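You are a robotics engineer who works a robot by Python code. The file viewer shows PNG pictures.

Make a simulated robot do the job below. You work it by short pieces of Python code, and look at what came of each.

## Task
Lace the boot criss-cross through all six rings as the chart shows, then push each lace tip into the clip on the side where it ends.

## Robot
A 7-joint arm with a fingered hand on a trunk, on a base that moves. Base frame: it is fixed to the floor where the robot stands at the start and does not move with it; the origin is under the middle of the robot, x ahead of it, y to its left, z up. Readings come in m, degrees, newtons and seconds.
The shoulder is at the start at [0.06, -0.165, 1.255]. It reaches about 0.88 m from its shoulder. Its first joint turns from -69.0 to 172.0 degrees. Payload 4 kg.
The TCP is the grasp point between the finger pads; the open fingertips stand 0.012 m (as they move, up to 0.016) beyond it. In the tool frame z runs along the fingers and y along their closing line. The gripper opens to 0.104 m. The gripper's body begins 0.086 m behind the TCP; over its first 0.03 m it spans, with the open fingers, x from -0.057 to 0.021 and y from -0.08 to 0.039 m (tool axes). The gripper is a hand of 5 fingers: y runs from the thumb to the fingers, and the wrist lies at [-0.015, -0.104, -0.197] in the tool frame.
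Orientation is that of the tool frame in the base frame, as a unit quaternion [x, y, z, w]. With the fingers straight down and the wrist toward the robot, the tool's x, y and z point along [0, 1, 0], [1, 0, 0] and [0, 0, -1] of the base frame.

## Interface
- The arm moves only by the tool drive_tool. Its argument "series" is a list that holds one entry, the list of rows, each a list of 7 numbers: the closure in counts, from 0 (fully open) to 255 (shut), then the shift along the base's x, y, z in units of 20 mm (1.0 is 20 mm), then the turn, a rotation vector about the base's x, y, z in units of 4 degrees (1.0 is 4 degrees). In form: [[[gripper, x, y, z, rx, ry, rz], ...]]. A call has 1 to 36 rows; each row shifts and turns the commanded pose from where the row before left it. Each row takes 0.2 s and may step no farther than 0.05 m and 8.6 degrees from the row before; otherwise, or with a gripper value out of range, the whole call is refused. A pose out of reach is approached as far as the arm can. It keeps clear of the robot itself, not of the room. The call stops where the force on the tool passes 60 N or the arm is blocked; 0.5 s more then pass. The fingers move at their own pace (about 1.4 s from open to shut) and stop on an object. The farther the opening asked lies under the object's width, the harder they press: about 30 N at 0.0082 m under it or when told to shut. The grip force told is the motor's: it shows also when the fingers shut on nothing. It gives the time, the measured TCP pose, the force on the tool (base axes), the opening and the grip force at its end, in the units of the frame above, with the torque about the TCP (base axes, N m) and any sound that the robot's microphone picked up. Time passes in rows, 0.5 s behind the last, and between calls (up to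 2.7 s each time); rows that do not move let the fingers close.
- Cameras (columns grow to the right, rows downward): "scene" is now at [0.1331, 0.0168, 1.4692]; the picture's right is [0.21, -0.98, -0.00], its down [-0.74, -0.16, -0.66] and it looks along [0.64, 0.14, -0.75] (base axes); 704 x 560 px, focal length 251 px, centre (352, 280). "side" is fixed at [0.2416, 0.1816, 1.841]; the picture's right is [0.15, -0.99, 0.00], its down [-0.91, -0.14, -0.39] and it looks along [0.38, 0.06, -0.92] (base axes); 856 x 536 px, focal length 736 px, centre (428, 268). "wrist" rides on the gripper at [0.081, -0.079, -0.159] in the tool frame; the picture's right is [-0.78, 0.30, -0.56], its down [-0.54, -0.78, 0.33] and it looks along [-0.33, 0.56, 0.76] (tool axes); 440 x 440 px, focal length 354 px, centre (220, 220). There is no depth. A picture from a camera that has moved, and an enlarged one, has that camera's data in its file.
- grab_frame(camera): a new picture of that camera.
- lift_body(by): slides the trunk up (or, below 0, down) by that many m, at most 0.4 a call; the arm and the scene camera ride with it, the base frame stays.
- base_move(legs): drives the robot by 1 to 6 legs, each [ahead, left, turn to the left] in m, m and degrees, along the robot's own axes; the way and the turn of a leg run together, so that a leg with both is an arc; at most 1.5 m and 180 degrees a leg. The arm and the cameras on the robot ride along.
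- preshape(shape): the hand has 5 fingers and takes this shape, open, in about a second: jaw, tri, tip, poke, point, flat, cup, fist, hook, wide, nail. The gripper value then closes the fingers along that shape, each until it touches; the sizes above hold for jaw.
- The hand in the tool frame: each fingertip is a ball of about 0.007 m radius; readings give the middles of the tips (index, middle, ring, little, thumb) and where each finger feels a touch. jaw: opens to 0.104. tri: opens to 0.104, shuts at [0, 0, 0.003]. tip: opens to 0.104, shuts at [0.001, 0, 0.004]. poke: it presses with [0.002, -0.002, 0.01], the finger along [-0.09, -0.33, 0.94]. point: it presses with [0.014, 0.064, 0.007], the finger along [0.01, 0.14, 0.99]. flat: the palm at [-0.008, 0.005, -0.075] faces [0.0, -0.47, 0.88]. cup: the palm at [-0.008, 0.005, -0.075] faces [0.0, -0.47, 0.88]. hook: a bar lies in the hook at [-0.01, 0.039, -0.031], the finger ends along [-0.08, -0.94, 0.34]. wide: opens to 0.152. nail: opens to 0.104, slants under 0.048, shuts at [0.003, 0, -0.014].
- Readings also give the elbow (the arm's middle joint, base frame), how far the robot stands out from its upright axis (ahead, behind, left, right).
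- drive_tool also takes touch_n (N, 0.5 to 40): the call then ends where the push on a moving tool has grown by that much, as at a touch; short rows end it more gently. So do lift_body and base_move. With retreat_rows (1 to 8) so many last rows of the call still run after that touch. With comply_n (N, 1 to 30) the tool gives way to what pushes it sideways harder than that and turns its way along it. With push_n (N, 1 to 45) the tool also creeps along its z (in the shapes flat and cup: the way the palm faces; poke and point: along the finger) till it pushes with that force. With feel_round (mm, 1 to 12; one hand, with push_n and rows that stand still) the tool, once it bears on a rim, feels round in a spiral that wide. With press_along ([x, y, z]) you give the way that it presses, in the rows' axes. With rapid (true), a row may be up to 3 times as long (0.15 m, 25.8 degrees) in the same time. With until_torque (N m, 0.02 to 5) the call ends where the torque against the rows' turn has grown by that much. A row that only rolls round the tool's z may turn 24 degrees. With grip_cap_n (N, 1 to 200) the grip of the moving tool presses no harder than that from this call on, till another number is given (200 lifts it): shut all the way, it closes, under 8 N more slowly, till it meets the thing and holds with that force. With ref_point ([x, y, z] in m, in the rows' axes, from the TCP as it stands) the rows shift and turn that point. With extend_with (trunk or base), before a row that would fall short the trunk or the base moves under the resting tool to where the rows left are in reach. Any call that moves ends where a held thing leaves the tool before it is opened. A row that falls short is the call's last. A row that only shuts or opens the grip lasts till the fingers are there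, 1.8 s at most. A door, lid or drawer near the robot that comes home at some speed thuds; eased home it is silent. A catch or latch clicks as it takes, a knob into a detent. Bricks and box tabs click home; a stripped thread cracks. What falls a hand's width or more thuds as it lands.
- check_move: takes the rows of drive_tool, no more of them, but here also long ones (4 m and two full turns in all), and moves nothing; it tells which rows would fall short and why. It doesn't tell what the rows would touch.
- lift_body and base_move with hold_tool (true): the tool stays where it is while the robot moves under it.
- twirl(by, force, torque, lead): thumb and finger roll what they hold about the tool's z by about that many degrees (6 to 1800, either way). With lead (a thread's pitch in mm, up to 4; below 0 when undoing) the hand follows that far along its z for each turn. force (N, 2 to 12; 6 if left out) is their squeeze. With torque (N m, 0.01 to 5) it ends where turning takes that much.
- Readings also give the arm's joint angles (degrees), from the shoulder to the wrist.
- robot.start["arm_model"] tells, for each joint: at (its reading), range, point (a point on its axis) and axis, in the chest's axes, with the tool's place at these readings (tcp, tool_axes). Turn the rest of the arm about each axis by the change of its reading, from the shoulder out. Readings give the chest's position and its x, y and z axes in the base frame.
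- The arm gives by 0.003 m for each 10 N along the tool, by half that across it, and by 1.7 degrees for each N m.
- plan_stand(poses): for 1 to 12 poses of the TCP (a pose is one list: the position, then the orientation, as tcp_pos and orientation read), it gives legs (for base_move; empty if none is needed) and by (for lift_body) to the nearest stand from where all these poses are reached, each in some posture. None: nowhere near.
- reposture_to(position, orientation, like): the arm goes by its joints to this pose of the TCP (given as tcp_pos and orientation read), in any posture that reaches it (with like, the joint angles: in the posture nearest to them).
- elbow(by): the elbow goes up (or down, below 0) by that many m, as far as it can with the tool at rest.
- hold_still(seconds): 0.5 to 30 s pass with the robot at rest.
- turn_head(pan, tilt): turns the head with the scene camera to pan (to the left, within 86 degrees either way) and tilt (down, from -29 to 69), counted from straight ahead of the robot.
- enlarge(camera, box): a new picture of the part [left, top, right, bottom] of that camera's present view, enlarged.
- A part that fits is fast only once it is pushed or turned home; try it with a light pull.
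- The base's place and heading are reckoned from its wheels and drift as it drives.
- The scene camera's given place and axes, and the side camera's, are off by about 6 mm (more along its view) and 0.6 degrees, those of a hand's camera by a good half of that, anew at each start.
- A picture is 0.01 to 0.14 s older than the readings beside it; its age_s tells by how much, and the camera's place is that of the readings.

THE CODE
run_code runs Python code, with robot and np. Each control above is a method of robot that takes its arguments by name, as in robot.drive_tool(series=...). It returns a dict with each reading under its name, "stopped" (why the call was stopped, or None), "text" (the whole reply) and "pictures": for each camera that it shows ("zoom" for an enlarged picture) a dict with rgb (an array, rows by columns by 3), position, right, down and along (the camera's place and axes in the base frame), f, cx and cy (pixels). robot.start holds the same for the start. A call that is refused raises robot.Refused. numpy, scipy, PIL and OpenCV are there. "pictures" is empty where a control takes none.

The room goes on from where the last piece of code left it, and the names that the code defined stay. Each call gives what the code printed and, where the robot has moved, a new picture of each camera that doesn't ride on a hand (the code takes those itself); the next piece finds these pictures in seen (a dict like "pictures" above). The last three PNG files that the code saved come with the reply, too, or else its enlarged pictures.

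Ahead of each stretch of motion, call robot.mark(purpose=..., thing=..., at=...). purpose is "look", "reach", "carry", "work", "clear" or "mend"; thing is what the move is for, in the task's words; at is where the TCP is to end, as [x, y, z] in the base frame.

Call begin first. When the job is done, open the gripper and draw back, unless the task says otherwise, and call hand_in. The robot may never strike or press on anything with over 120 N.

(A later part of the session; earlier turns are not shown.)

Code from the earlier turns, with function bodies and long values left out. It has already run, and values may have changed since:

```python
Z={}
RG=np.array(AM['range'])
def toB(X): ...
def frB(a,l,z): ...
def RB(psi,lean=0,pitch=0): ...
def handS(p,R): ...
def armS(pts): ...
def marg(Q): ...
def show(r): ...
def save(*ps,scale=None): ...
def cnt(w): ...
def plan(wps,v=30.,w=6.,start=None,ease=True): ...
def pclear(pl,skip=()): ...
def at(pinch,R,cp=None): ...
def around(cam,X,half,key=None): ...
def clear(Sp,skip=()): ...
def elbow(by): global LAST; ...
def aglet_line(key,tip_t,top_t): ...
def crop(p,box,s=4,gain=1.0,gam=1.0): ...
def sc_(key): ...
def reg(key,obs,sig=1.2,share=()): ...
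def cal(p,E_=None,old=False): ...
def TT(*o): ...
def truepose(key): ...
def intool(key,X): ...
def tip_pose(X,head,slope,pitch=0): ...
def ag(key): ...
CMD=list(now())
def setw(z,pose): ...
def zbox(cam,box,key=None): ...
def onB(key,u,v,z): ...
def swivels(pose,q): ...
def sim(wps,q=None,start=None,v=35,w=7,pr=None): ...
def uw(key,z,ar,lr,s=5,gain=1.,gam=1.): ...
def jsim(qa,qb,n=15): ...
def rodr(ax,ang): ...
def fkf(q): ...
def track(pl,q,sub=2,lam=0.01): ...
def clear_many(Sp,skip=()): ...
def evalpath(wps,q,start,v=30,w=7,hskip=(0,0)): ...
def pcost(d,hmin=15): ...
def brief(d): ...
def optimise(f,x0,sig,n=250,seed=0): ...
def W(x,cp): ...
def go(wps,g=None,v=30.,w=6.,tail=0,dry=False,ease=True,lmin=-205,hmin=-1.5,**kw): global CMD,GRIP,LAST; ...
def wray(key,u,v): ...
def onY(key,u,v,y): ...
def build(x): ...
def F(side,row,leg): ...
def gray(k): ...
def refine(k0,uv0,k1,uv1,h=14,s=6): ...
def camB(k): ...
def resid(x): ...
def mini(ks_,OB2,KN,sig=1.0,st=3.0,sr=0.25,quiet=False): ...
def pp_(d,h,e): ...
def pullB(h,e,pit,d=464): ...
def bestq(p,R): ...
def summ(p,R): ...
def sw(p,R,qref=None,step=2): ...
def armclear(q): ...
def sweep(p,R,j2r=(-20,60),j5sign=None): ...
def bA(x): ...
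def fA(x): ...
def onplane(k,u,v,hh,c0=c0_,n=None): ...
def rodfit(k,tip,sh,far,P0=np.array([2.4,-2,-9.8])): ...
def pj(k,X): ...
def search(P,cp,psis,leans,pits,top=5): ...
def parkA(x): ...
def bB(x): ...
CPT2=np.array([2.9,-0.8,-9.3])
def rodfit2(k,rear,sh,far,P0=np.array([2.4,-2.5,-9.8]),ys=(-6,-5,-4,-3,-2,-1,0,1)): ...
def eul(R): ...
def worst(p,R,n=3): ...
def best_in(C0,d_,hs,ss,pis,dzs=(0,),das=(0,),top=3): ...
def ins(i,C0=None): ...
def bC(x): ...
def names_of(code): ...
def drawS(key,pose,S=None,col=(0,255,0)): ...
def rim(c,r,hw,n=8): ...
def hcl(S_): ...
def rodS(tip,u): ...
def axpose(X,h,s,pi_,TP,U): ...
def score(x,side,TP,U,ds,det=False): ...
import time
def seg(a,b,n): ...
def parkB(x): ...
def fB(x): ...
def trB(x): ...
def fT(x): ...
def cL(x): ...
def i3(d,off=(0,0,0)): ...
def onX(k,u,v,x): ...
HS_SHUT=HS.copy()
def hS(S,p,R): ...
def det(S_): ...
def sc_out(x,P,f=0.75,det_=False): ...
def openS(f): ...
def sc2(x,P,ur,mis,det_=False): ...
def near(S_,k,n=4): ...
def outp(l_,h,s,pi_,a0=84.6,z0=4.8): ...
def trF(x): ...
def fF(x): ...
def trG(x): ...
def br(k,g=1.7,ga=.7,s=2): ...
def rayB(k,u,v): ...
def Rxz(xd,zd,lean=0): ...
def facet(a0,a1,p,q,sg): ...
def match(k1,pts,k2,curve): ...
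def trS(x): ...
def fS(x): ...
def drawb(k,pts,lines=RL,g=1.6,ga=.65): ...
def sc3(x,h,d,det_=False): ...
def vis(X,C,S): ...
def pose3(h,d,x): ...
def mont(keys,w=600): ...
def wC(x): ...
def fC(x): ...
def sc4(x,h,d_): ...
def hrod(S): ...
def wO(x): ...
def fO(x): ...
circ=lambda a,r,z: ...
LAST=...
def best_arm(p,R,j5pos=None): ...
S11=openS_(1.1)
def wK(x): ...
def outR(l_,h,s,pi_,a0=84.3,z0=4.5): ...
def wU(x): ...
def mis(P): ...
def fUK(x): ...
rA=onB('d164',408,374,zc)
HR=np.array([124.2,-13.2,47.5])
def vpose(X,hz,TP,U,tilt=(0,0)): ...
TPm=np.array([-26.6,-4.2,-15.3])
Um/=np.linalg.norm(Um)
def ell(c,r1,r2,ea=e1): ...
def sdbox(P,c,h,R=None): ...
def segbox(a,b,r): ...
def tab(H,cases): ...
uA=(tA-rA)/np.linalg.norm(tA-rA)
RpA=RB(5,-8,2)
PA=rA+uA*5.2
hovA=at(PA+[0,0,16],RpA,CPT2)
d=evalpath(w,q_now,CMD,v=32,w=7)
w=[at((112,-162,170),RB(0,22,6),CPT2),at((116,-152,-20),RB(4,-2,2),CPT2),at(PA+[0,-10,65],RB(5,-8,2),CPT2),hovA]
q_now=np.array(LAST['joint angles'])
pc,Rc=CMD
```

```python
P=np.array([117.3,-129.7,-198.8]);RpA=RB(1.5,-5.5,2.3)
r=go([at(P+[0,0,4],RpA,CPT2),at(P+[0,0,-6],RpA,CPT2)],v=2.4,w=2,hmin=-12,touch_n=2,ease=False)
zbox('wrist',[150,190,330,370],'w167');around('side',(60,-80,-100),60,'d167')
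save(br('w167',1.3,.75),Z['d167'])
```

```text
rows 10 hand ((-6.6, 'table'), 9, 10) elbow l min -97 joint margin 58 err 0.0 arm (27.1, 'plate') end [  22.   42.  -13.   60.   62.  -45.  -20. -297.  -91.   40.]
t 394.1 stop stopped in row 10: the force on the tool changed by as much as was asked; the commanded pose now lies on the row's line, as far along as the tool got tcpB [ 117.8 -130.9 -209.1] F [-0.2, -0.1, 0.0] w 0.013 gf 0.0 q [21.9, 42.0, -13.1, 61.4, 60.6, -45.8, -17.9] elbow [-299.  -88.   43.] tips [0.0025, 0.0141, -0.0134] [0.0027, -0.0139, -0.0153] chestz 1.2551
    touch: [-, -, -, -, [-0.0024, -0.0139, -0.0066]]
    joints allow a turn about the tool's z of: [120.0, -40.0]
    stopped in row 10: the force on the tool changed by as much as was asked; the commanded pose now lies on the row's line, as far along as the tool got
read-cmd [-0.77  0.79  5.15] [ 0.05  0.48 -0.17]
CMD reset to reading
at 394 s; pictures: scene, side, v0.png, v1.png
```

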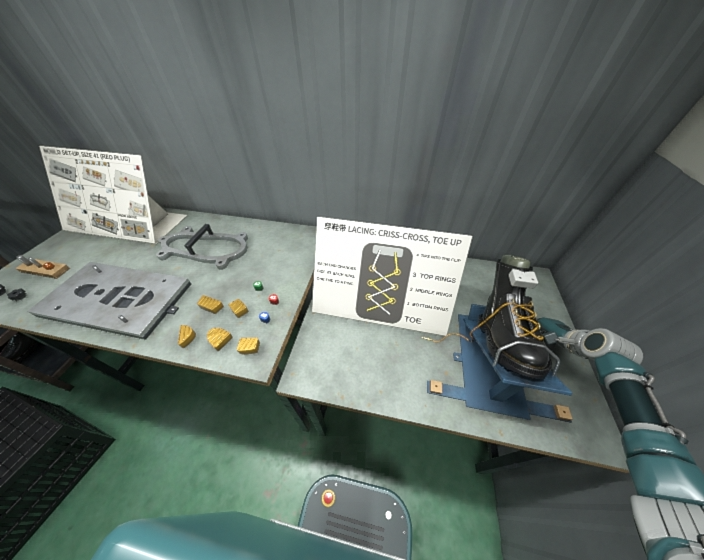

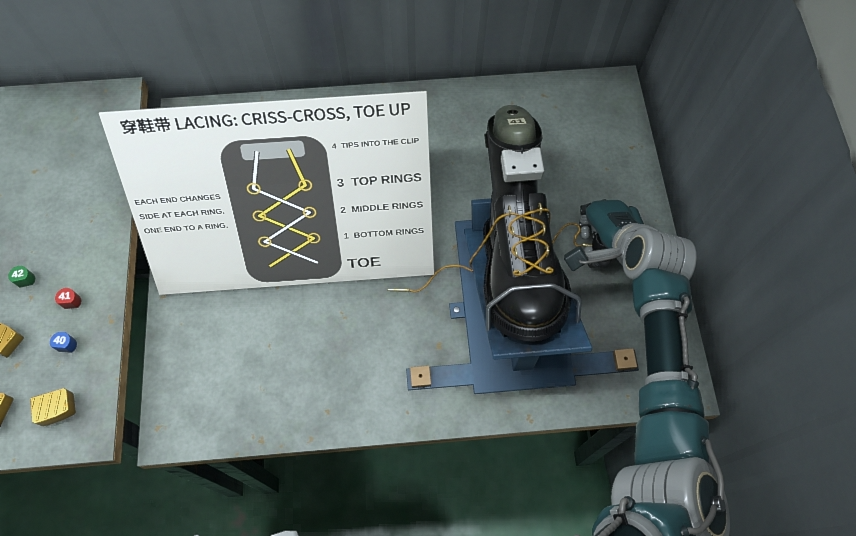

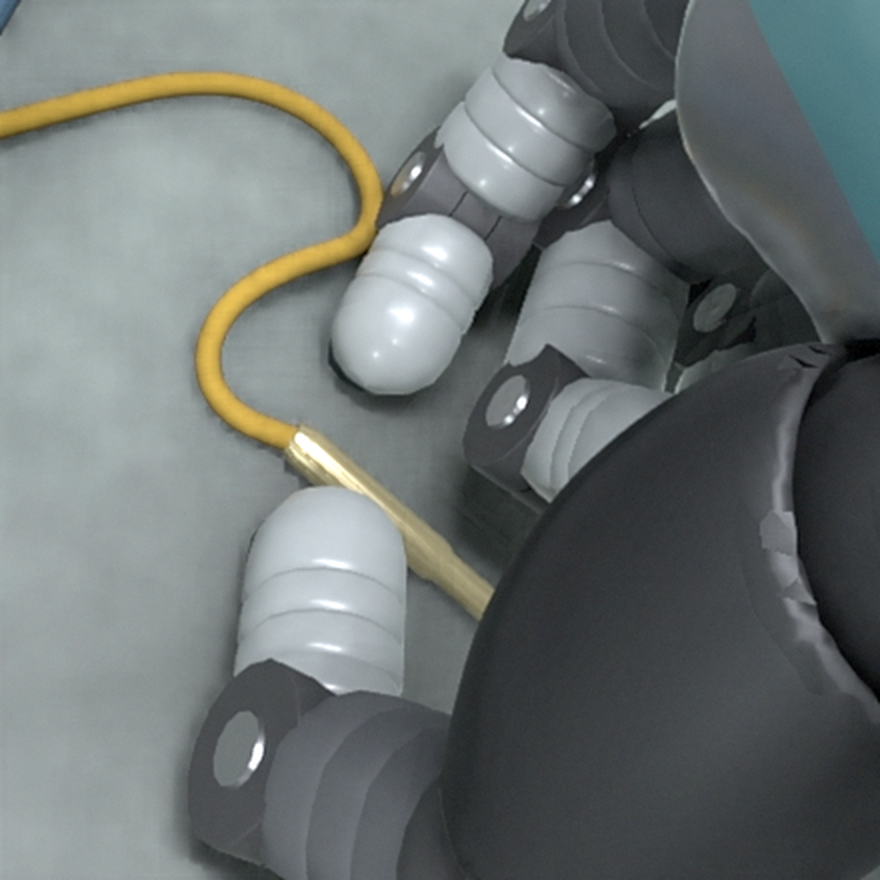

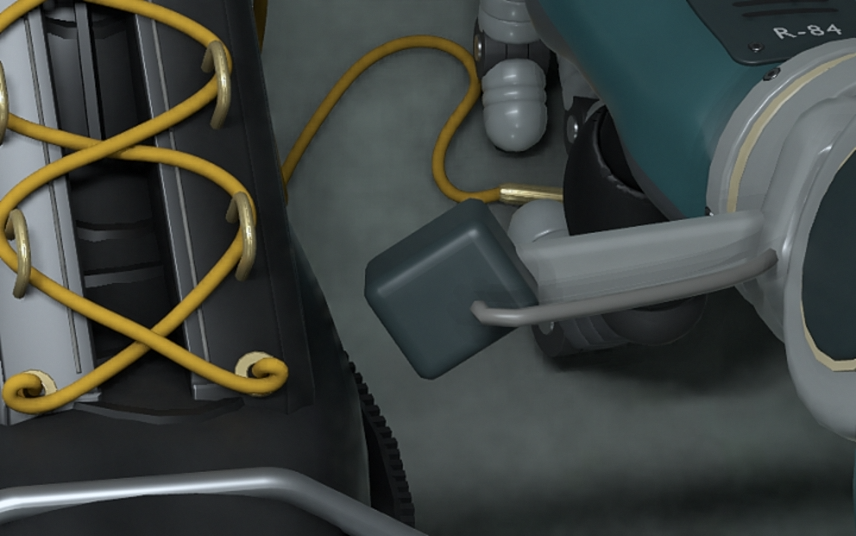

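```python
nz=CMD[1].T@np.array([0,0,1.]); c0_=np.array([-2.4,-13.9,-6.9])
r_=onplane('w167',292,441,2.15,c0_,nz); s_=onplane('w167',436,563,2.15,c0_,nz); print(r_,s_,np.linalg.norm(r_-s_),np.degrees(np.arctan2(r_[1]-s_[1],r_[0]-s_[0])))
print(onplane('w146',292,452,2.15,np.array([6.7,10.1,-7.1]),Z['w146']['tool'][1].T@np.array([0,0,1.])))
```

```text
[ 7.4842 -0.3618 -7.6667] [-13.1974  -4.9216  -9.8249] 21.287953593947844 12.433451723636656
[ 7.9814 -2.434  -9.5996]
at 394 s; pictures: none, as the robot has not moved
```

```python
Pn=CMD[0]+CMD[1]@CPT2
Rq=RB(1,-4.2,2.0)
r=go([at(Pn+CMD[1][:,0]*0.3,Rq,CPT2)],v=2,w=2,tail=2,hmin=-12,push_n=3,ease=False)
r=robot.drive_tool(series=[[[255,0,0,0,0,0,0]]*4],grip_cap_n=5,push_n=3); LAST=r;GRIP=255; show(r);HS=HS_SHUT
zbox('wrist',[170,210,330,370],'w168')
save(br('w168',1.3,.75))
```

```text
rows 3 hand ((-11.1, 'vamp'), 0, 1) elbow l min -94 joint margin 60 err 0.0 arm (24.3, 'plate') end [  21.   42.  -13.   62.   59.  -45.  -17. -301.  -94.   41.]
t 394.9 stop None tcpB [ 118.2 -129.9 -207.9] F [0.0, 0.0, 4.0] w 0.0131 gf 0.1 q [21.1, 42.1, -13.5, 62.9, 57.7, -44.8, -15.4] elbow [-302.  -94.   39.] tips [0.0025, 0.0141, -0.0134] [0.0027, -0.0139, -0.0153] chestz 1.2548
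    mean force: [-0.02, 0.27, 2.56]
    touch: [-, -, -, -, [-0.0007, -0.016, -0.0085]]
    joints allow a turn about the tool's z of: [120.0, -40.0]
read-cmd [0.45 0.95 1.12] [-0.21 -0.   -0.15]
CMD reset to reading
t 396.1 stop None tcpB [ 118.2 -131.  -210.2] F [0.3, -0.3, 2.5] w 0.0015 gf 5.0 q [21.1, 42.1, -13.5, 62.9, 57.8, -44.8, -15.4] elbow [-303.  -93.   41.] tips [0.0039, 0.0049, -0.0138] [0.0035, -0.0101, -0.0163] chestz 1.255
    mean force: [0.39, 0.08, 2.66]
    touch: [[0.0035, 0.0018, -0.0092], -, -, -, [0.001, -0.0043, -0.0119]]
    joints allow a turn about the tool's z of: [120.0, -40.0]
at 396 s; pictures: scene, side, v0.png
```

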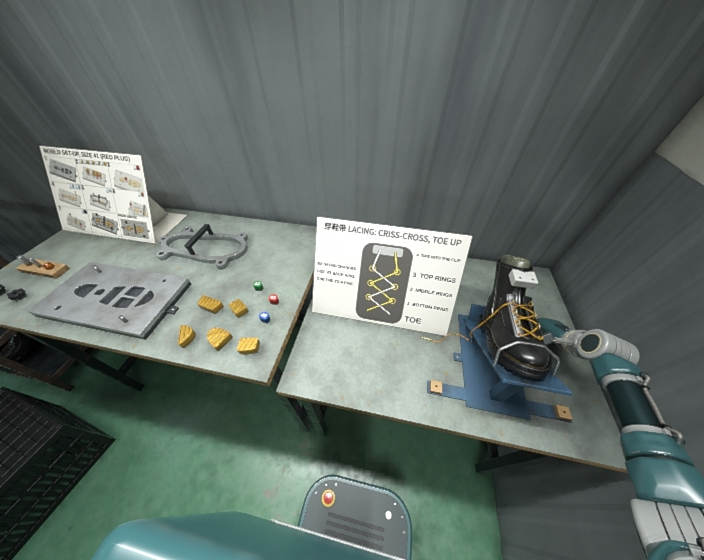

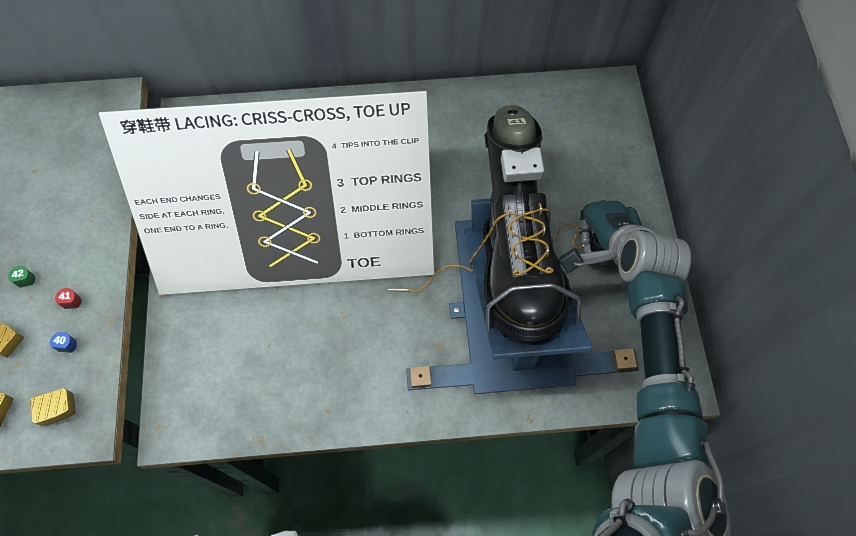

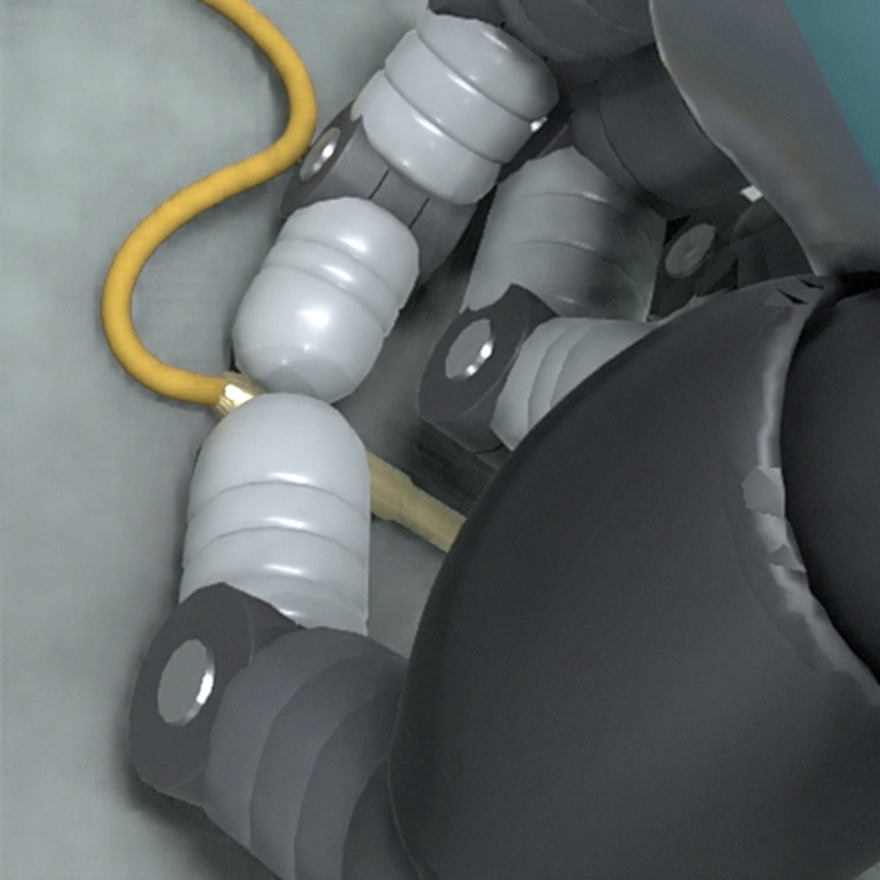

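```python
robot.mark(purpose="carry", thing="lace tip to the right hole of the clip", at=[float(v) for v in frB(*vpose(HR+[0,0,4],72,TPm,Um)[0])])
CMD[0]=toB(np.array(LAST['tcp_pos']))+np.array([0.3,-0.7,-1.0])
pc,Rc=CMD;Pn=pc+Rc@CPT2
r=go([at(Pn+[0,-1.5,18],RB(1,-7,2),CPT2)],v=8,w=3,hmin=-14)
zbox('wrist',[190,250,270,330],'w169')
save(br('w169',1.3,.75))
```

```text
rows 4 hand ((-9.3, 'vamp'), 0, 4) elbow l min -98 joint margin 60 err 0.0 arm (25.6, 'plate') end [  22.   43.  -12.   62.   63.  -48.  -18. -300.  -98.   46.]
t 397.4 stop None tcpB [ 117.9 -132.4 -192.8] F [-0.2, -0.9, 0.1] w 0.0 gf 5.2 q [21.5, 43.2, -11.9, 63.2, 62.6, -47.5, -17.4] elbow [-304.  -98.   46.] tips [0.0039, 0.0049, -0.0138] [0.0035, -0.0101, -0.0163] chestz 1.255
    touch: [[0.0034, -0.0001, -0.0095], -, -, -, [0.0015, -0.0046, -0.0106]]
    joints allow a turn about the tool's z of: [130.0, -40.0]
read-cmd [-0.55  0.31  0.5 ] [ 0.39 -0.3   0.14]
at 397 s; pictures: scene, side, v0.png
```

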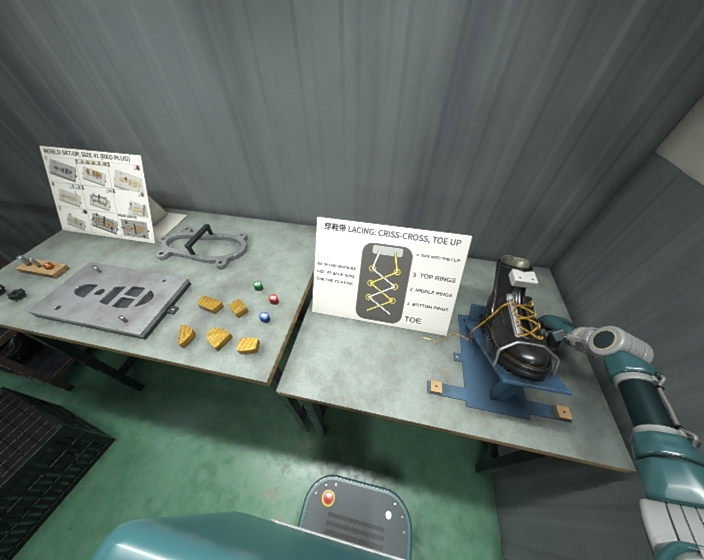

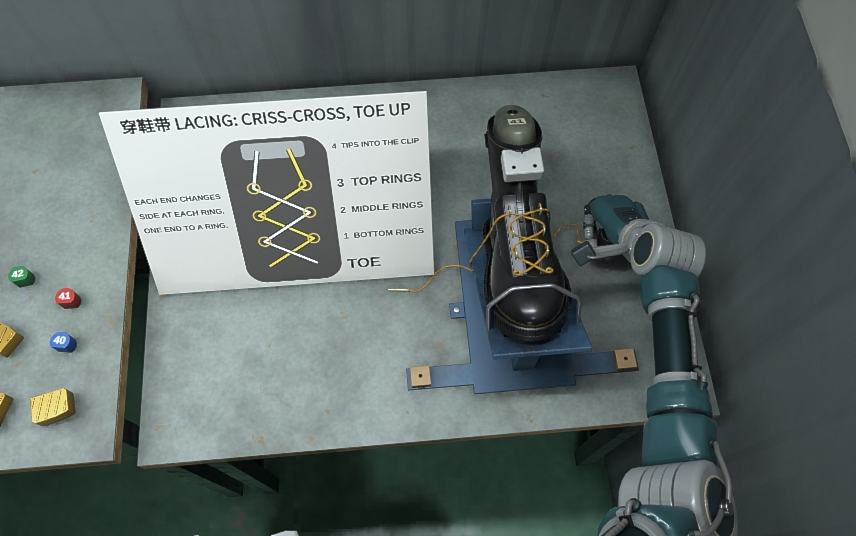

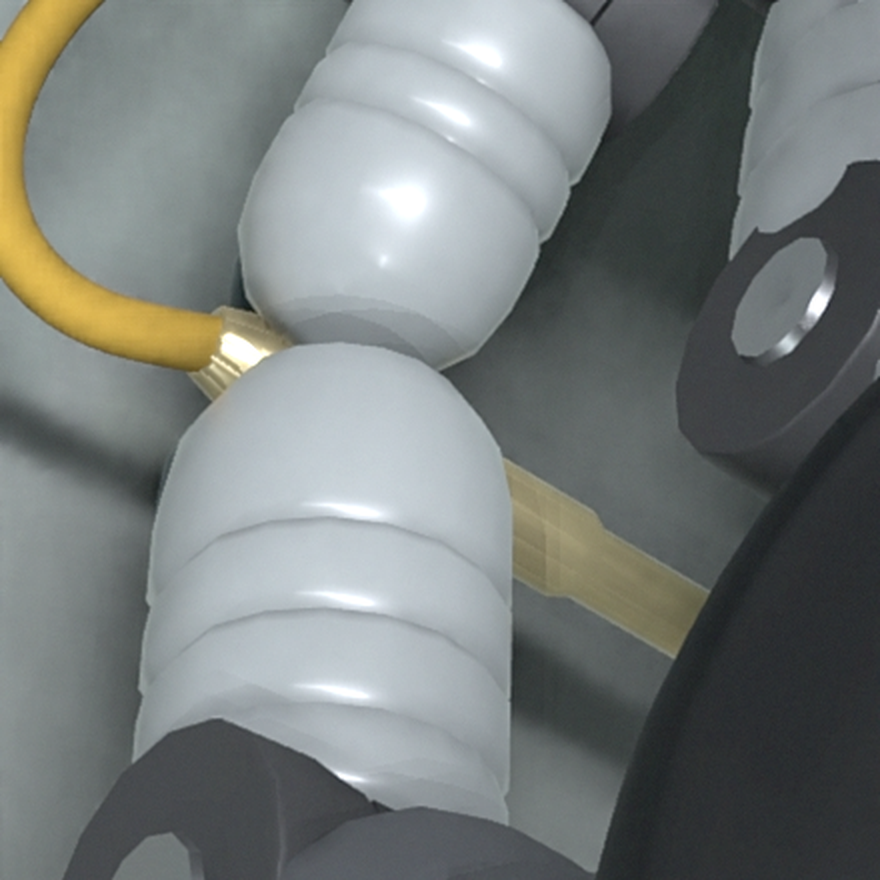

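```python
pc,Rc=CMD;Pn=pc+Rc@CPT2
r=go([at(Pn+[0,-1,12],RB(1,-9,2),CPT2)],v=6,w=3,hmin=-14,tail=1,grip_cap_n=10)
zbox('wrist',[190,250,270,330],'w170')
save(br('w170',1.3,.75))
```

```text
rows 5 hand ((7.7, 'toe'), 0, 4) elbow l min -102 joint margin 60 err 0.0 arm (37.9, 'plate') end [  22.   44.  -11.   63.   65.  -49.  -18. -300. -102.   49.]
t 398.5 stop None tcpB [ 117.4 -130.5 -181.1] F [-0.7, -0.5, 0.1] w 0.0 gf 9.8 q [21.4, 44.0, -11.0, 64.4, 64.4, -49.1, -17.2] elbow [-304. -101.   49.] tips [0.0039, 0.0052, -0.0136] [0.0028, -0.0104, -0.0147] chestz 1.255
    touch: [[0.0024, -0.0001, -0.0095], -, -, -, [0.0016, -0.0039, -0.0087]]
    joints allow a turn about the tool's z of: [130.0, -40.0]
read-cmd [-1.1   2.87  0.26] [-0.   -0.53  0.17]
at 399 s; pictures: scene, side, v0.png
```

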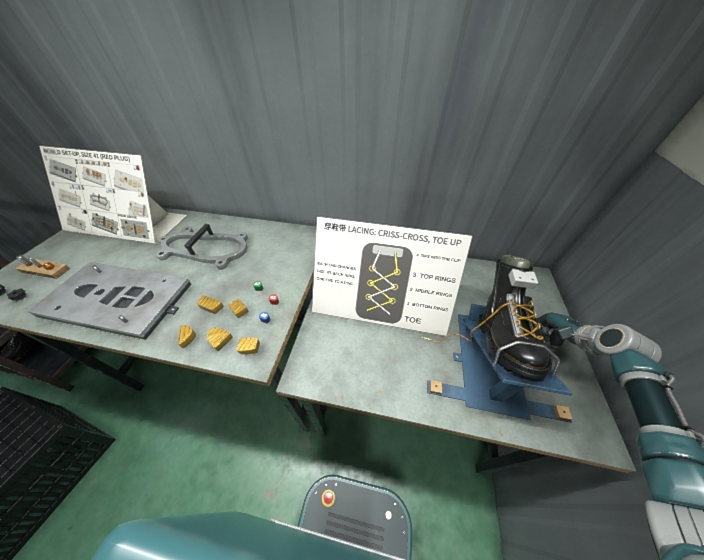

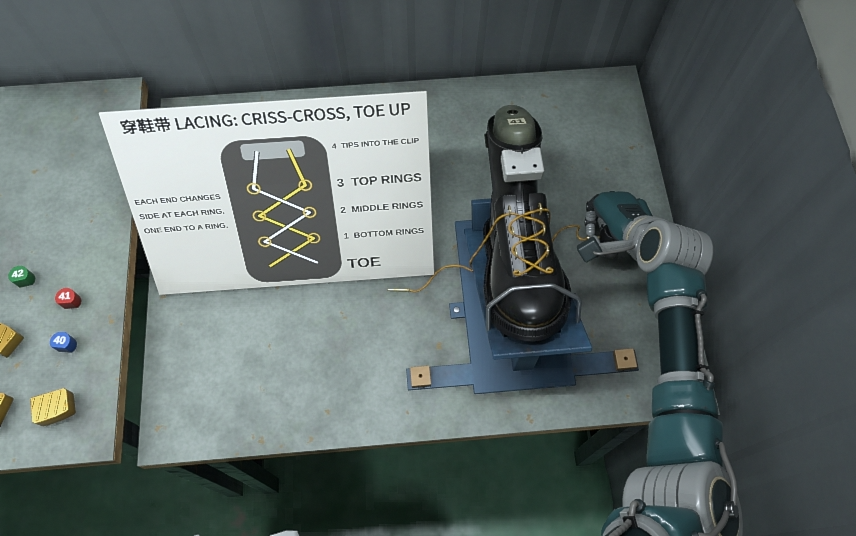

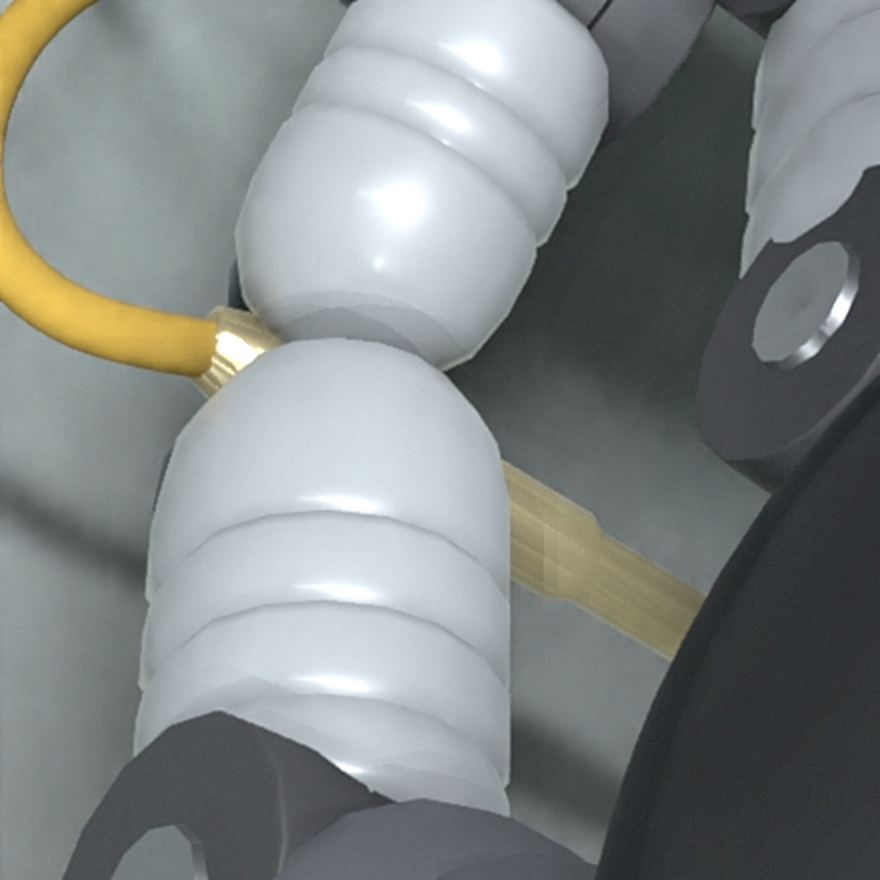

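```python
rodfit2('w170',(206,342),(580,560),(688,625),ys=(-4.5,-4,-3.5,-3))
rear_t=np.array([7.6,-2.0,-9.2]);TIPt=np.array([-25.8,-4.1,-15.4]);UT=(TIPt-rear_t)/np.linalg.norm(TIPt-rear_t);pk=rear_t+5.2*UT
q_now=np.array(LAST['joint angles']);st=tuple(CMD)
hovR=vpose(HR+[0,0,8],72,TIPt,UT);endR=vpose(HR-[0,0,18],72,TIPt,UT)
def wR(x): return W(x[:18],pk)+[vpose((102,-17,64),x[18],TIPt,UT,tilt=(x[19],x[20])),hovR]
def fR(x):
    w=wR(x);d=evalpath(w,q_now,st,v=28,w=7,hskip=(1,2));o2,P2=track(plan([endR],8,4,start=hovR),d['q'])
    ac=min(clear(armS(p_),('wall',))[0] for p_ in P2[::2]);m=min(d['m'],o2[:,10].min())
    return pcost(d,hmin=12)+10*max(0,16-m)+10*max(0,25-np.abs(d['o'][:,5]).min())+8*max(0,22-ac)+5*max(0,abs(x[19])-12)+5*max(0,abs(x[20])-12)
x0=np.array([115,-133,-95,0,-16,0, 108,-110,5,-10,-42,0, 100,-65,80,-18,-75,0, 72,-8,0.])
print(brief(evalpath(wR(x0),q_now,st,v=28,w=7)))
t0=time.time();xR,c=optimise(fR,x0,[6,8,12,8,6,8]*3+[5,4,4],n=600);print(time.time()-t0,c);print(np.round(xR))
d=evalpath(wR(xR),q_now,st,v=28,w=7);print(brief(d));print(np.round(d['o'][::2]));o2,P2=track(plan([endR],8,4,start=hovR),d['q']);print(np.round(o2[-1]),armclear(o2[-1,:7]))
```

```text
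y -4.5 sh [-11.   -4.5 -15.6] u [-0.911 -0.162 -0.38 ] rear [ 7.9 -1.2 -7.7] rear-sh 20.68 tip [-22.8  -6.6 -20.5]
y -4 sh [-11.6  -4.  -14.5] u [-0.943 -0.126 -0.307] rear [ 8.1 -1.4 -8.1] rear-sh 20.88 tip [-23.9  -5.6 -18.5]
y -3.5 sh [-12.2  -3.5 -13.5] u [-0.968 -0.091 -0.235] rear [ 8.3 -1.6 -8.6] rear-sh 21.22 tip [-24.8  -4.7 -16.6]
y -3 sh [-12.9  -3.  -12.5] u [-0.985 -0.056 -0.164] rear [ 8.5 -1.8 -9. ] rear-sh 21.71 tip [-25.7  -3.7 -14.7]
P [ 2.407  -2.1245 -9.9818]
{'hand': -7.0, 'arm': 8.0, 'el': -130.0, 'm': 47.0, 'err': 0.0, 'step': 5.0, 'L': 546.0, 'q': [15.0, 24.0, 21.0, 79.0, 111.0, -58.0, 11.0], 'elb': [-312.0, -13.0, -21.0], 'n': 17}
27.165262937545776 627.2162035363963
[ 107. -122.  -94.    2.   -4.   19.   97.  -98.  -46.   -2.  -27.   42.   96.  -60.   17.  -22.  -74.   29.   69.   -3.   -0.]
{'hand': 7.0, 'arm': 33.0, 'el': -124.0, 'm': 30.0, 'err': 0.0, 'step': 13.0, 'L': 584.0, 'q': [11.0, 37.0, 6.0, 79.0, 134.0, -46.0, 2.0], 'elb': [-338.0, -74.0, 10.0], 'n': 21}
[[  19.   45.  -10.   67.   65.  -48.  -16. -313. -107.   50.   65.    0.]
 [   9.   49.   -3.   82.   62.  -41.  -11. -355. -122.   51.   62.    0.]
 [   2.   49.    3.   86.   76.  -32.  -22. -383. -124.   49.   58.    0.]
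 [  -0.   42.   11.   83.   99.  -35.  -45. -391.  -99.   22.   61.    0.]
 [   2.   36.   17.   80.  111.  -43.  -55. -383.  -73.    1.   53.    0.]
 [   4.   36.   17.   78.  117.  -47.  -47. -374.  -72.    1.   47.    0.]
 [   5.   35.   17.   76.  122.  -50.  -39. -367.  -68.   -1.   42.    0.]
 [   6.   35.   16.   78.  126.  -50.  -29. -365.  -66.   -2.   38.    0.]
 [   5.   37.   13.   83.  129.  -45.  -13. -369.  -77.    6.   35.    0.]
 [   5.   39.   10.   87.  132.  -42.    1. -369.  -84.   11.   32.    0.]
 [  11.   37.    6.   79.  134.  -46.    2. -338.  -74.   10.   30.    0.]]
[  12.   35.    6.   75.  134.  -49.   -2. -335.  -64.    3.   30.    0.] (16.6, 'plate')
at 399 s; pictures: none, as the robot has not moved
```

```python
rear_t=np.array([8.2,-1.55,-8.5]);TIPt=np.array([-24.7,-4.6,-16.4]);UT=(TIPt-rear_t)/np.linalg.norm(TIPt-rear_t);pk=rear_t+5.9*UT
hovR=vpose(HR+[0,0,8],72,TIPt,UT);endR=vpose(HR-[0,0,17],72,TIPt,UT);print(eul(hovR[1]),clear(handS(*endR)),clear(handS(*vpose(HR-[0,0,12],72,TIPt,UT))))
def rep(x):
    w=wR(x);d=evalpath(w,q_now,st,v=28,w=7);print(brief(d));pl=plan(w,28,7,start=st)
    print([clear(handS(p,R)) for p,R in zip(pl[0],pl[1])]);o2,P2=track(plan([endR],8,4,start=hovR),d['q']);print(np.round(o2[-1]),armclear(o2[-1,:7]))
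rep(x0)
def fR2(x):
    X=x[:18].reshape(3,6);return fR(x)+1.5*np.abs(X[:,5]).sum()
t0=time.time();xR,c=optimise(fR2,np.array([115,-130,-95,0,-18,5, 108,-105,0,-5,-42,12, 102,-65,75,-14,-75,10, 74,-5,0.]),[6,8,12,8,6,8]*3+[5,4,4],n=600);print(time.time()-t0,c);print(np.round(xR));rep(xR)
```

```text
[-219.7  -75.6  158.9] (2.3, 'clip') (4.8, 'clip')
{'hand': -6.0, 'arm': -2.0, 'el': -130.0, 'm': 45.0, 'err': 0.0, 'step': 5.0, 'L': 553.0, 'q': [16.0, 22.0, 23.0, 77.0, 113.0, -59.0, 8.0], 'elb': [-308.0, -2.0, -25.0], 'n': 18}
[(29.8, 'sideR'), (34.7, 'wall'), (27.6, 'wall'), (17.5, 'wall'), (7.2, 'wall'), (1.2, 'wall'), (-2.0, 'wall'), (-4.6, 'wall'), (-6.4, 'wall'), (-5.3, 'wall'), (-1.0, 'wall'), (6.8, 'wall'), (17.6, 'wall'), (34.6, 'wall'), (28.3, 'clip'), (16.9, 'clip'), (9.6, 'clip'), (5.4, 'clip')]
[  16.   21.   23.   73.  114.  -61.    4. -307.    4.  -27.   44.    0.] (-14.2, 'plate')
24.89718222618103 783.7807127974276
[ 110. -117. -109.  -13.   -6.    2.   94.  -96.  -67.   -5.  -17.   28.   94.  -31.   56.  -18.  -92.   12.   70.   -9.    0.]
{'hand': 5.0, 'arm': 21.0, 'el': -131.0, 'm': 31.0, 'err': 0.0, 'step': 13.0, 'L': 586.0, 'q': [12.0, 33.0, 9.0, 77.0, 133.0, -49.0, -0.0], 'elb': [-332.0, -55.0, -2.0], 'n': 22}
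[(19.0, 'sideR'), (16.8, 'rings'), (16.5, 'rings'), (22.2, 'rings'), (27.3, 'barR'), (21.5, 'bar'), (20.7, 'bar'), (26.1, 'toe'), (39.6, 'vamp'), (35.6, 'vamp'), (33.7, 'vamp'), (32.1, 'wall'), (27.9, 'wall'), (26.0, 'wall'), (24.5, 'sideR'), (23.2, 'sideR'), (21.8, 'rings'), (15.9, 'clip'), (22.5, 'clip'), (16.6, 'clip'), (9.2, 'clip'), (5.4, 'clip')]
[  12.   31.   10.   73.  133.  -52.   -4. -329.  -46.   -8.   31.    0.] (5.1, 'plate')
at 399 s; pictures: none, as the robot has not moved
```

```python
def fR3(x):
    w=wR(x);d=evalpath(w,q_now,st,v=28,w=7,hskip=(1,2));o2,P2=track(plan([endR],8,4,start=hovR),d['q'])
    ac=min(clear(armS(p_),('wall',))[0] for p_ in P2[::2]);m=min(d['m'],o2[:,10].min());X=x[:18].reshape(3,6)
    return pcost(d,hmin=14)+10*max(0,14-m)+10*max(0,25-np.abs(d['o'][:,5]).min())+20*max(0,24-ac)+5*max(0,abs(x[19])-12)+5*max(0,abs(x[20])-12)+0.5*np.abs(X[:,5]).sum()+8*max(0,X[2,1]+50)
x1=np.array([107,-122,-94,2,-4,19, 97,-98,-46,-2,-27,42, 96,-60,17,-22,-74,29, 69,-3,0.])
t0=time.time();xR,c=optimise(fR3,x1,[6,8,12,8,6,8]*3+[5,4,4],n=800,seed=3);print(time.time()-t0,c);print(np.round(xR));rep(xR)
print(np.round(evalpath(wR(xR),q_now,st,v=28,w=7)['o'][::2]))
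```

```text
38.6307806968689 890.7663885433292
[  93. -119.  -91.   -1.    2.    7.   85. -104.  -53.    7.  -20.   57.   89.  -72.   21.  -44.  -74.   38.   67.    1.    2.]
{'hand': 5.0, 'arm': 20.0, 'el': -142.0, 'm': 15.0, 'err': 0.0, 'step': 19.0, 'L': 667.0, 'q': [11.0, 41.0, -0.0, 77.0, 148.0, -44.0, -9.0], 'elb': [-341.0, -89.0, 22.0], 'n': 28}
[(18.8, 'sideR'), (15.6, 'bar'), (16.7, 'rings'), (17.1, 'barR'), (15.9, 'bar'), (17.6, 'bar'), (16.1, 'toe'), (17.7, 'toe'), (22.7, 'plate'), (16.1, 'plate'), (14.8, 'plate'), (16.6, 'wall'), (18.6, 'plate'), (15.1, 'plate'), (19.1, 'plate'), (30.0, 'plate'), (29.7, 'barR'), (19.8, 'barR'), (18.6, 'barR'), (23.0, 'barR'), (27.2, 'legR'), (30.1, 'legR'), (32.4, 'legR'), (33.6, 'legR'), (29.1, 'clip'), (19.0, 'clip'), (10.1, 'clip'), (5.4, 'clip')]
[  12.   38.   -0.   73.  148.  -47.  -12. -337.  -79.   14.   16.    0.] (17.6, 'plate')
[[  20.   46.  -11.   68.   62.  -49.  -14. -311. -109.   52.   66.    0.]
 [  13.   51.   -8.   85.   51.  -51.    2. -344. -130.   65.   59.    0.]
 [   6.   53.   -3.   91.   52.  -44.    2. -371. -138.   68.   53.    0.]
 [  -2.   54.    1.   90.   73.  -29.  -16. -398. -142.   70.   54.    0.]
 [  -4.   45.   10.   86.  103.  -30.  -53. -408. -111.   33.   58.    0.]
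 [  -0.   34.   20.   78.  117.  -44.  -76. -392.  -64.   -7.   47.    0.]
 [   3.   29.   24.   73.  125.  -52.  -82. -377.  -41.  -20.   39.    0.]
 [   0.   27.   24.   79.  127.  -44.  -71. -390.  -30.  -27.   37.    0.]
 [  -2.   26.   23.   87.  128.  -34.  -58. -404.  -24.  -31.   36.    0.]
 [  -5.   28.   19.   92.  130.  -25.  -44. -415.  -35.  -25.   34.    0.]
 [  -5.   35.   15.   93.  135.  -25.  -31. -413.  -67.   -5.   29.    0.]
 [  -3.   40.   11.   92.  140.  -27.  -20. -405.  -88.   12.   24.    0.]
 [  -0.   42.    7.   90.  146.  -30.  -11. -391.  -98.   21.   18.    0.]
 [   6.   42.    2.   84.  149.  -38.   -7. -364.  -95.   21.   15.    0.]]
at 399 s; pictures: none, as the robot has not moved
```

```python
xR=np.array([108,-122,-98,-1,-8,15, 97,-98,-35,-5,-28,34, 96,-60,40,-20,-72,26, 70,-3,0.])
rep(xR)
wp=wR(xR)[:-1]+[vpose(HR+[-6,0,10],72,TIPt,UT)]
pl=plan(wp,26,6.5,start=st);print([clear(rodS(p+R@TIPt,R@UT))[0] for p,R in zip(pl[0],pl[1])])
pl=go(wp,v=26,w=6.5,dry=True)
```

```text
{'hand': 5.0, 'arm': 18.0, 'el': -123.0, 'm': 35.0, 'err': 0.0, 'step': 9.0, 'L': 564.0, 'q': [12.0, 31.0, 12.0, 77.0, 129.0, -51.0, 2.0], 'elb': [-328.0, -46.0, -7.0], 'n': 20}
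[(19.8, 'toe'), (20.4, 'barR'), (20.8, 'bar'), (25.5, 'bar'), (36.9, 'bar'), (43.6, 'toe'), (40.3, 'wall'), (35.6, 'wall'), (30.6, 'wall'), (27.1, 'wall'), (25.6, 'wall'), (26.1, 'wall'), (28.9, 'wall'), (32.1, 'clip'), (28.5, 'clip'), (31.1, 'clip'), (27.9, 'clip'), (18.8, 'clip'), (10.4, 'clip'), (5.4, 'clip')]
[  13.   29.   12.   73.  129.  -53.   -2. -326.  -37.  -12.   35.    0.] (1.8, 'plate')
[39.9, 60.5, 59.9, 63.4, 65.8, 67.1, 61.8, 57.7, 51.5, 47.2, 44.7, 43.4, 43.1, 37.5, 31.8, 28.7, 23.6, 19.8, 21.3, 18.3, 9.8]
rows 21 hand ((5.7, 'clip'), 20, 21) elbow l min -123 joint margin 35 err 0.3 arm (13.9, 'plate') end [  11.   31.   12.   79.  129.  -50.    2. -335.  -47.   -8.]
every row is in reach
at 399 s; pictures: scene, side
```

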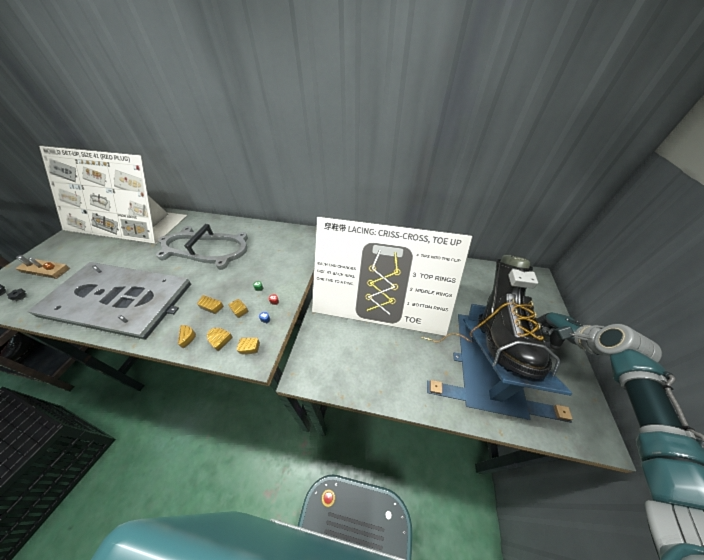

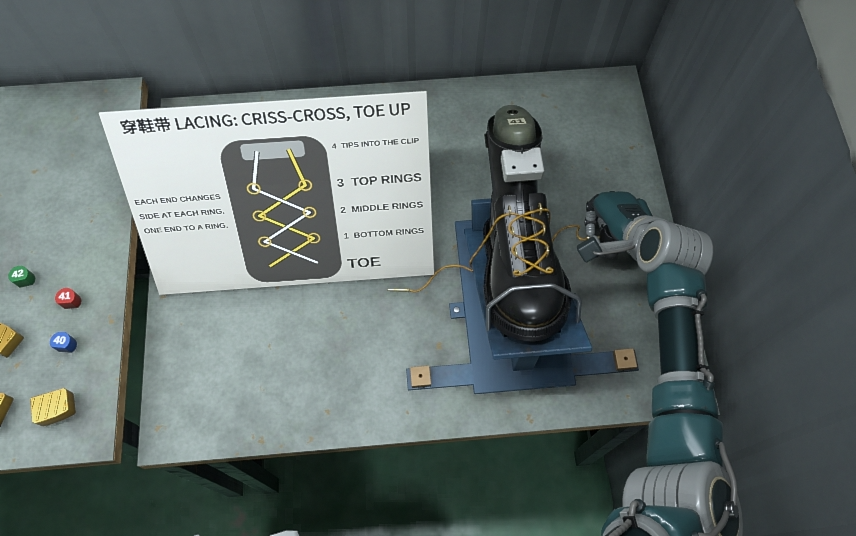

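```python
xR=np.array([107,-122,-94,2,-5,19, 97,-98,-44,-2,-27,42, 96,-60,22,-22,-74,30, 70,-3,0.])
rep(xR)
wp=wR(xR)[:-2]+[vpose((106,-15,60),71,TIPt,UT)]
d=evalpath(wp,q_now,st,v=26,w=6.5);print(brief(d));assert d['hand']>11 and d['arm']>18
r=go(wp,v=26,w=6.5,tail=1,hmin=8,grip_cap_n=15)
q_now=np.array(LAST['joint angles']); print(armclear(q_now))
zbox('wrist',[110,170,350,410],'w171');around('scene',np.array([110,-10,50.]),26,'s171');around('side',np.array([110,-10,50.]),50,'d171')
save(br('w171',1.3,.75),br('s171',1.2,.8),br('d171',1.2,.8))
```

```text
{'hand': 5.0, 'arm': 22.0, 'el': -123.0, 'm': 30.0, 'err': 0.0, 'step': 12.0, 'L': 584.0, 'q': [12.0, 34.0, 8.0, 77.0, 134.0, -48.0, -1.0], 'elb': [-333.0, -59.0, -0.0], 'n': 21}
[(18.2, 'toe'), (16.0, 'barR'), (15.1, 'barR'), (15.1, 'barR'), (22.7, 'toe'), (27.0, 'toe'), (31.4, 'toe'), (33.3, 'wall'), (29.3, 'wall'), (26.5, 'wall'), (25.3, 'wall'), (25.8, 'wall'), (28.2, 'wall'), (28.4, 'lowR'), (28.7, 'rings'), (23.3, 'clip'), (25.9, 'clip'), (26.7, 'clip'), (18.7, 'clip'), (10.4, 'clip'), (5.4, 'clip')]
[  12.   32.    9.   73.  135.  -51.   -5. -330.  -50.   -6.   29.    0.] (6.6, 'plate')
{'hand': 10.0, 'arm': 23.0, 'el': -123.0, 'm': 30.0, 'err': 0.0, 'step': 11.0, 'L': 558.0, 'q': [8.0, 34.0, 11.0, 82.0, 134.0, -46.0, 0.0], 'elb': [-354.0, -62.0, -3.0], 'n': 22}
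Traceback (most recent call last):
  File "code394", line 4, in <module>
    d=evalpath(wp,q_now,st,v=26,w=6.5);print(brief(d));assert d['hand']>11 and d['arm']>18
                                                              ^^^^^^^^^^^^^^^^^^^^^^^^^^^^
AssertionError
at 399 s; pictures: none, as the robot has not moved
```

```python
print(pclear(plan(wp,26,6.5,start=st)))
r=go(wp,v=26,w=6.5,tail=1,hmin=8,grip_cap_n=15)
q_now=np.array(LAST['joint angles']); print(armclear(q_now))
zbox('wrist',[110,170,350,410],'w171');around('scene',np.array([110,-10,50.]),26,'s171');around('side',np.array([110,-10,50.]),50,'d171')
save(br('w171',1.3,.75),br('s171',1.2,.8),br('d171',1.2,.8))
```

```text
((10.1, 'clip'), 21, 22)
rows 23 hand ((10.1, 'clip'), 21, 22) elbow l min -123 joint margin 30 err 0.1 arm (29.6, 'plate') end [   8.   34.   11.   82.  134.  -46.    0. -354.  -62.   -3.]
t 403.5 stop None tcpB [110.3  -4.2  88.8] F [0.0, -0.1, -0.6] w 0.0 gf 14.9 q [7.2, 34.0, 10.3, 83.4, 134.4, -45.2, 0.1] elbow [-355.  -61.   -4.] tips [0.0043, 0.0037, -0.0133] [0.0034, -0.0095, -0.015] chestz 1.2548
    touch: [[0.0025, 0.0003, -0.0089], -, -, -, [0.0026, -0.0045, -0.0092]]
    joints allow a turn about the tool's z of: [140.0, -80.0]
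read-cmd [-1.14  1.99  0.61] [-0.03 -0.22 -0.39]
(22.7, 'plate')
at 404 s; pictures: scene, side, v0.png, v1.png, v2.png
```

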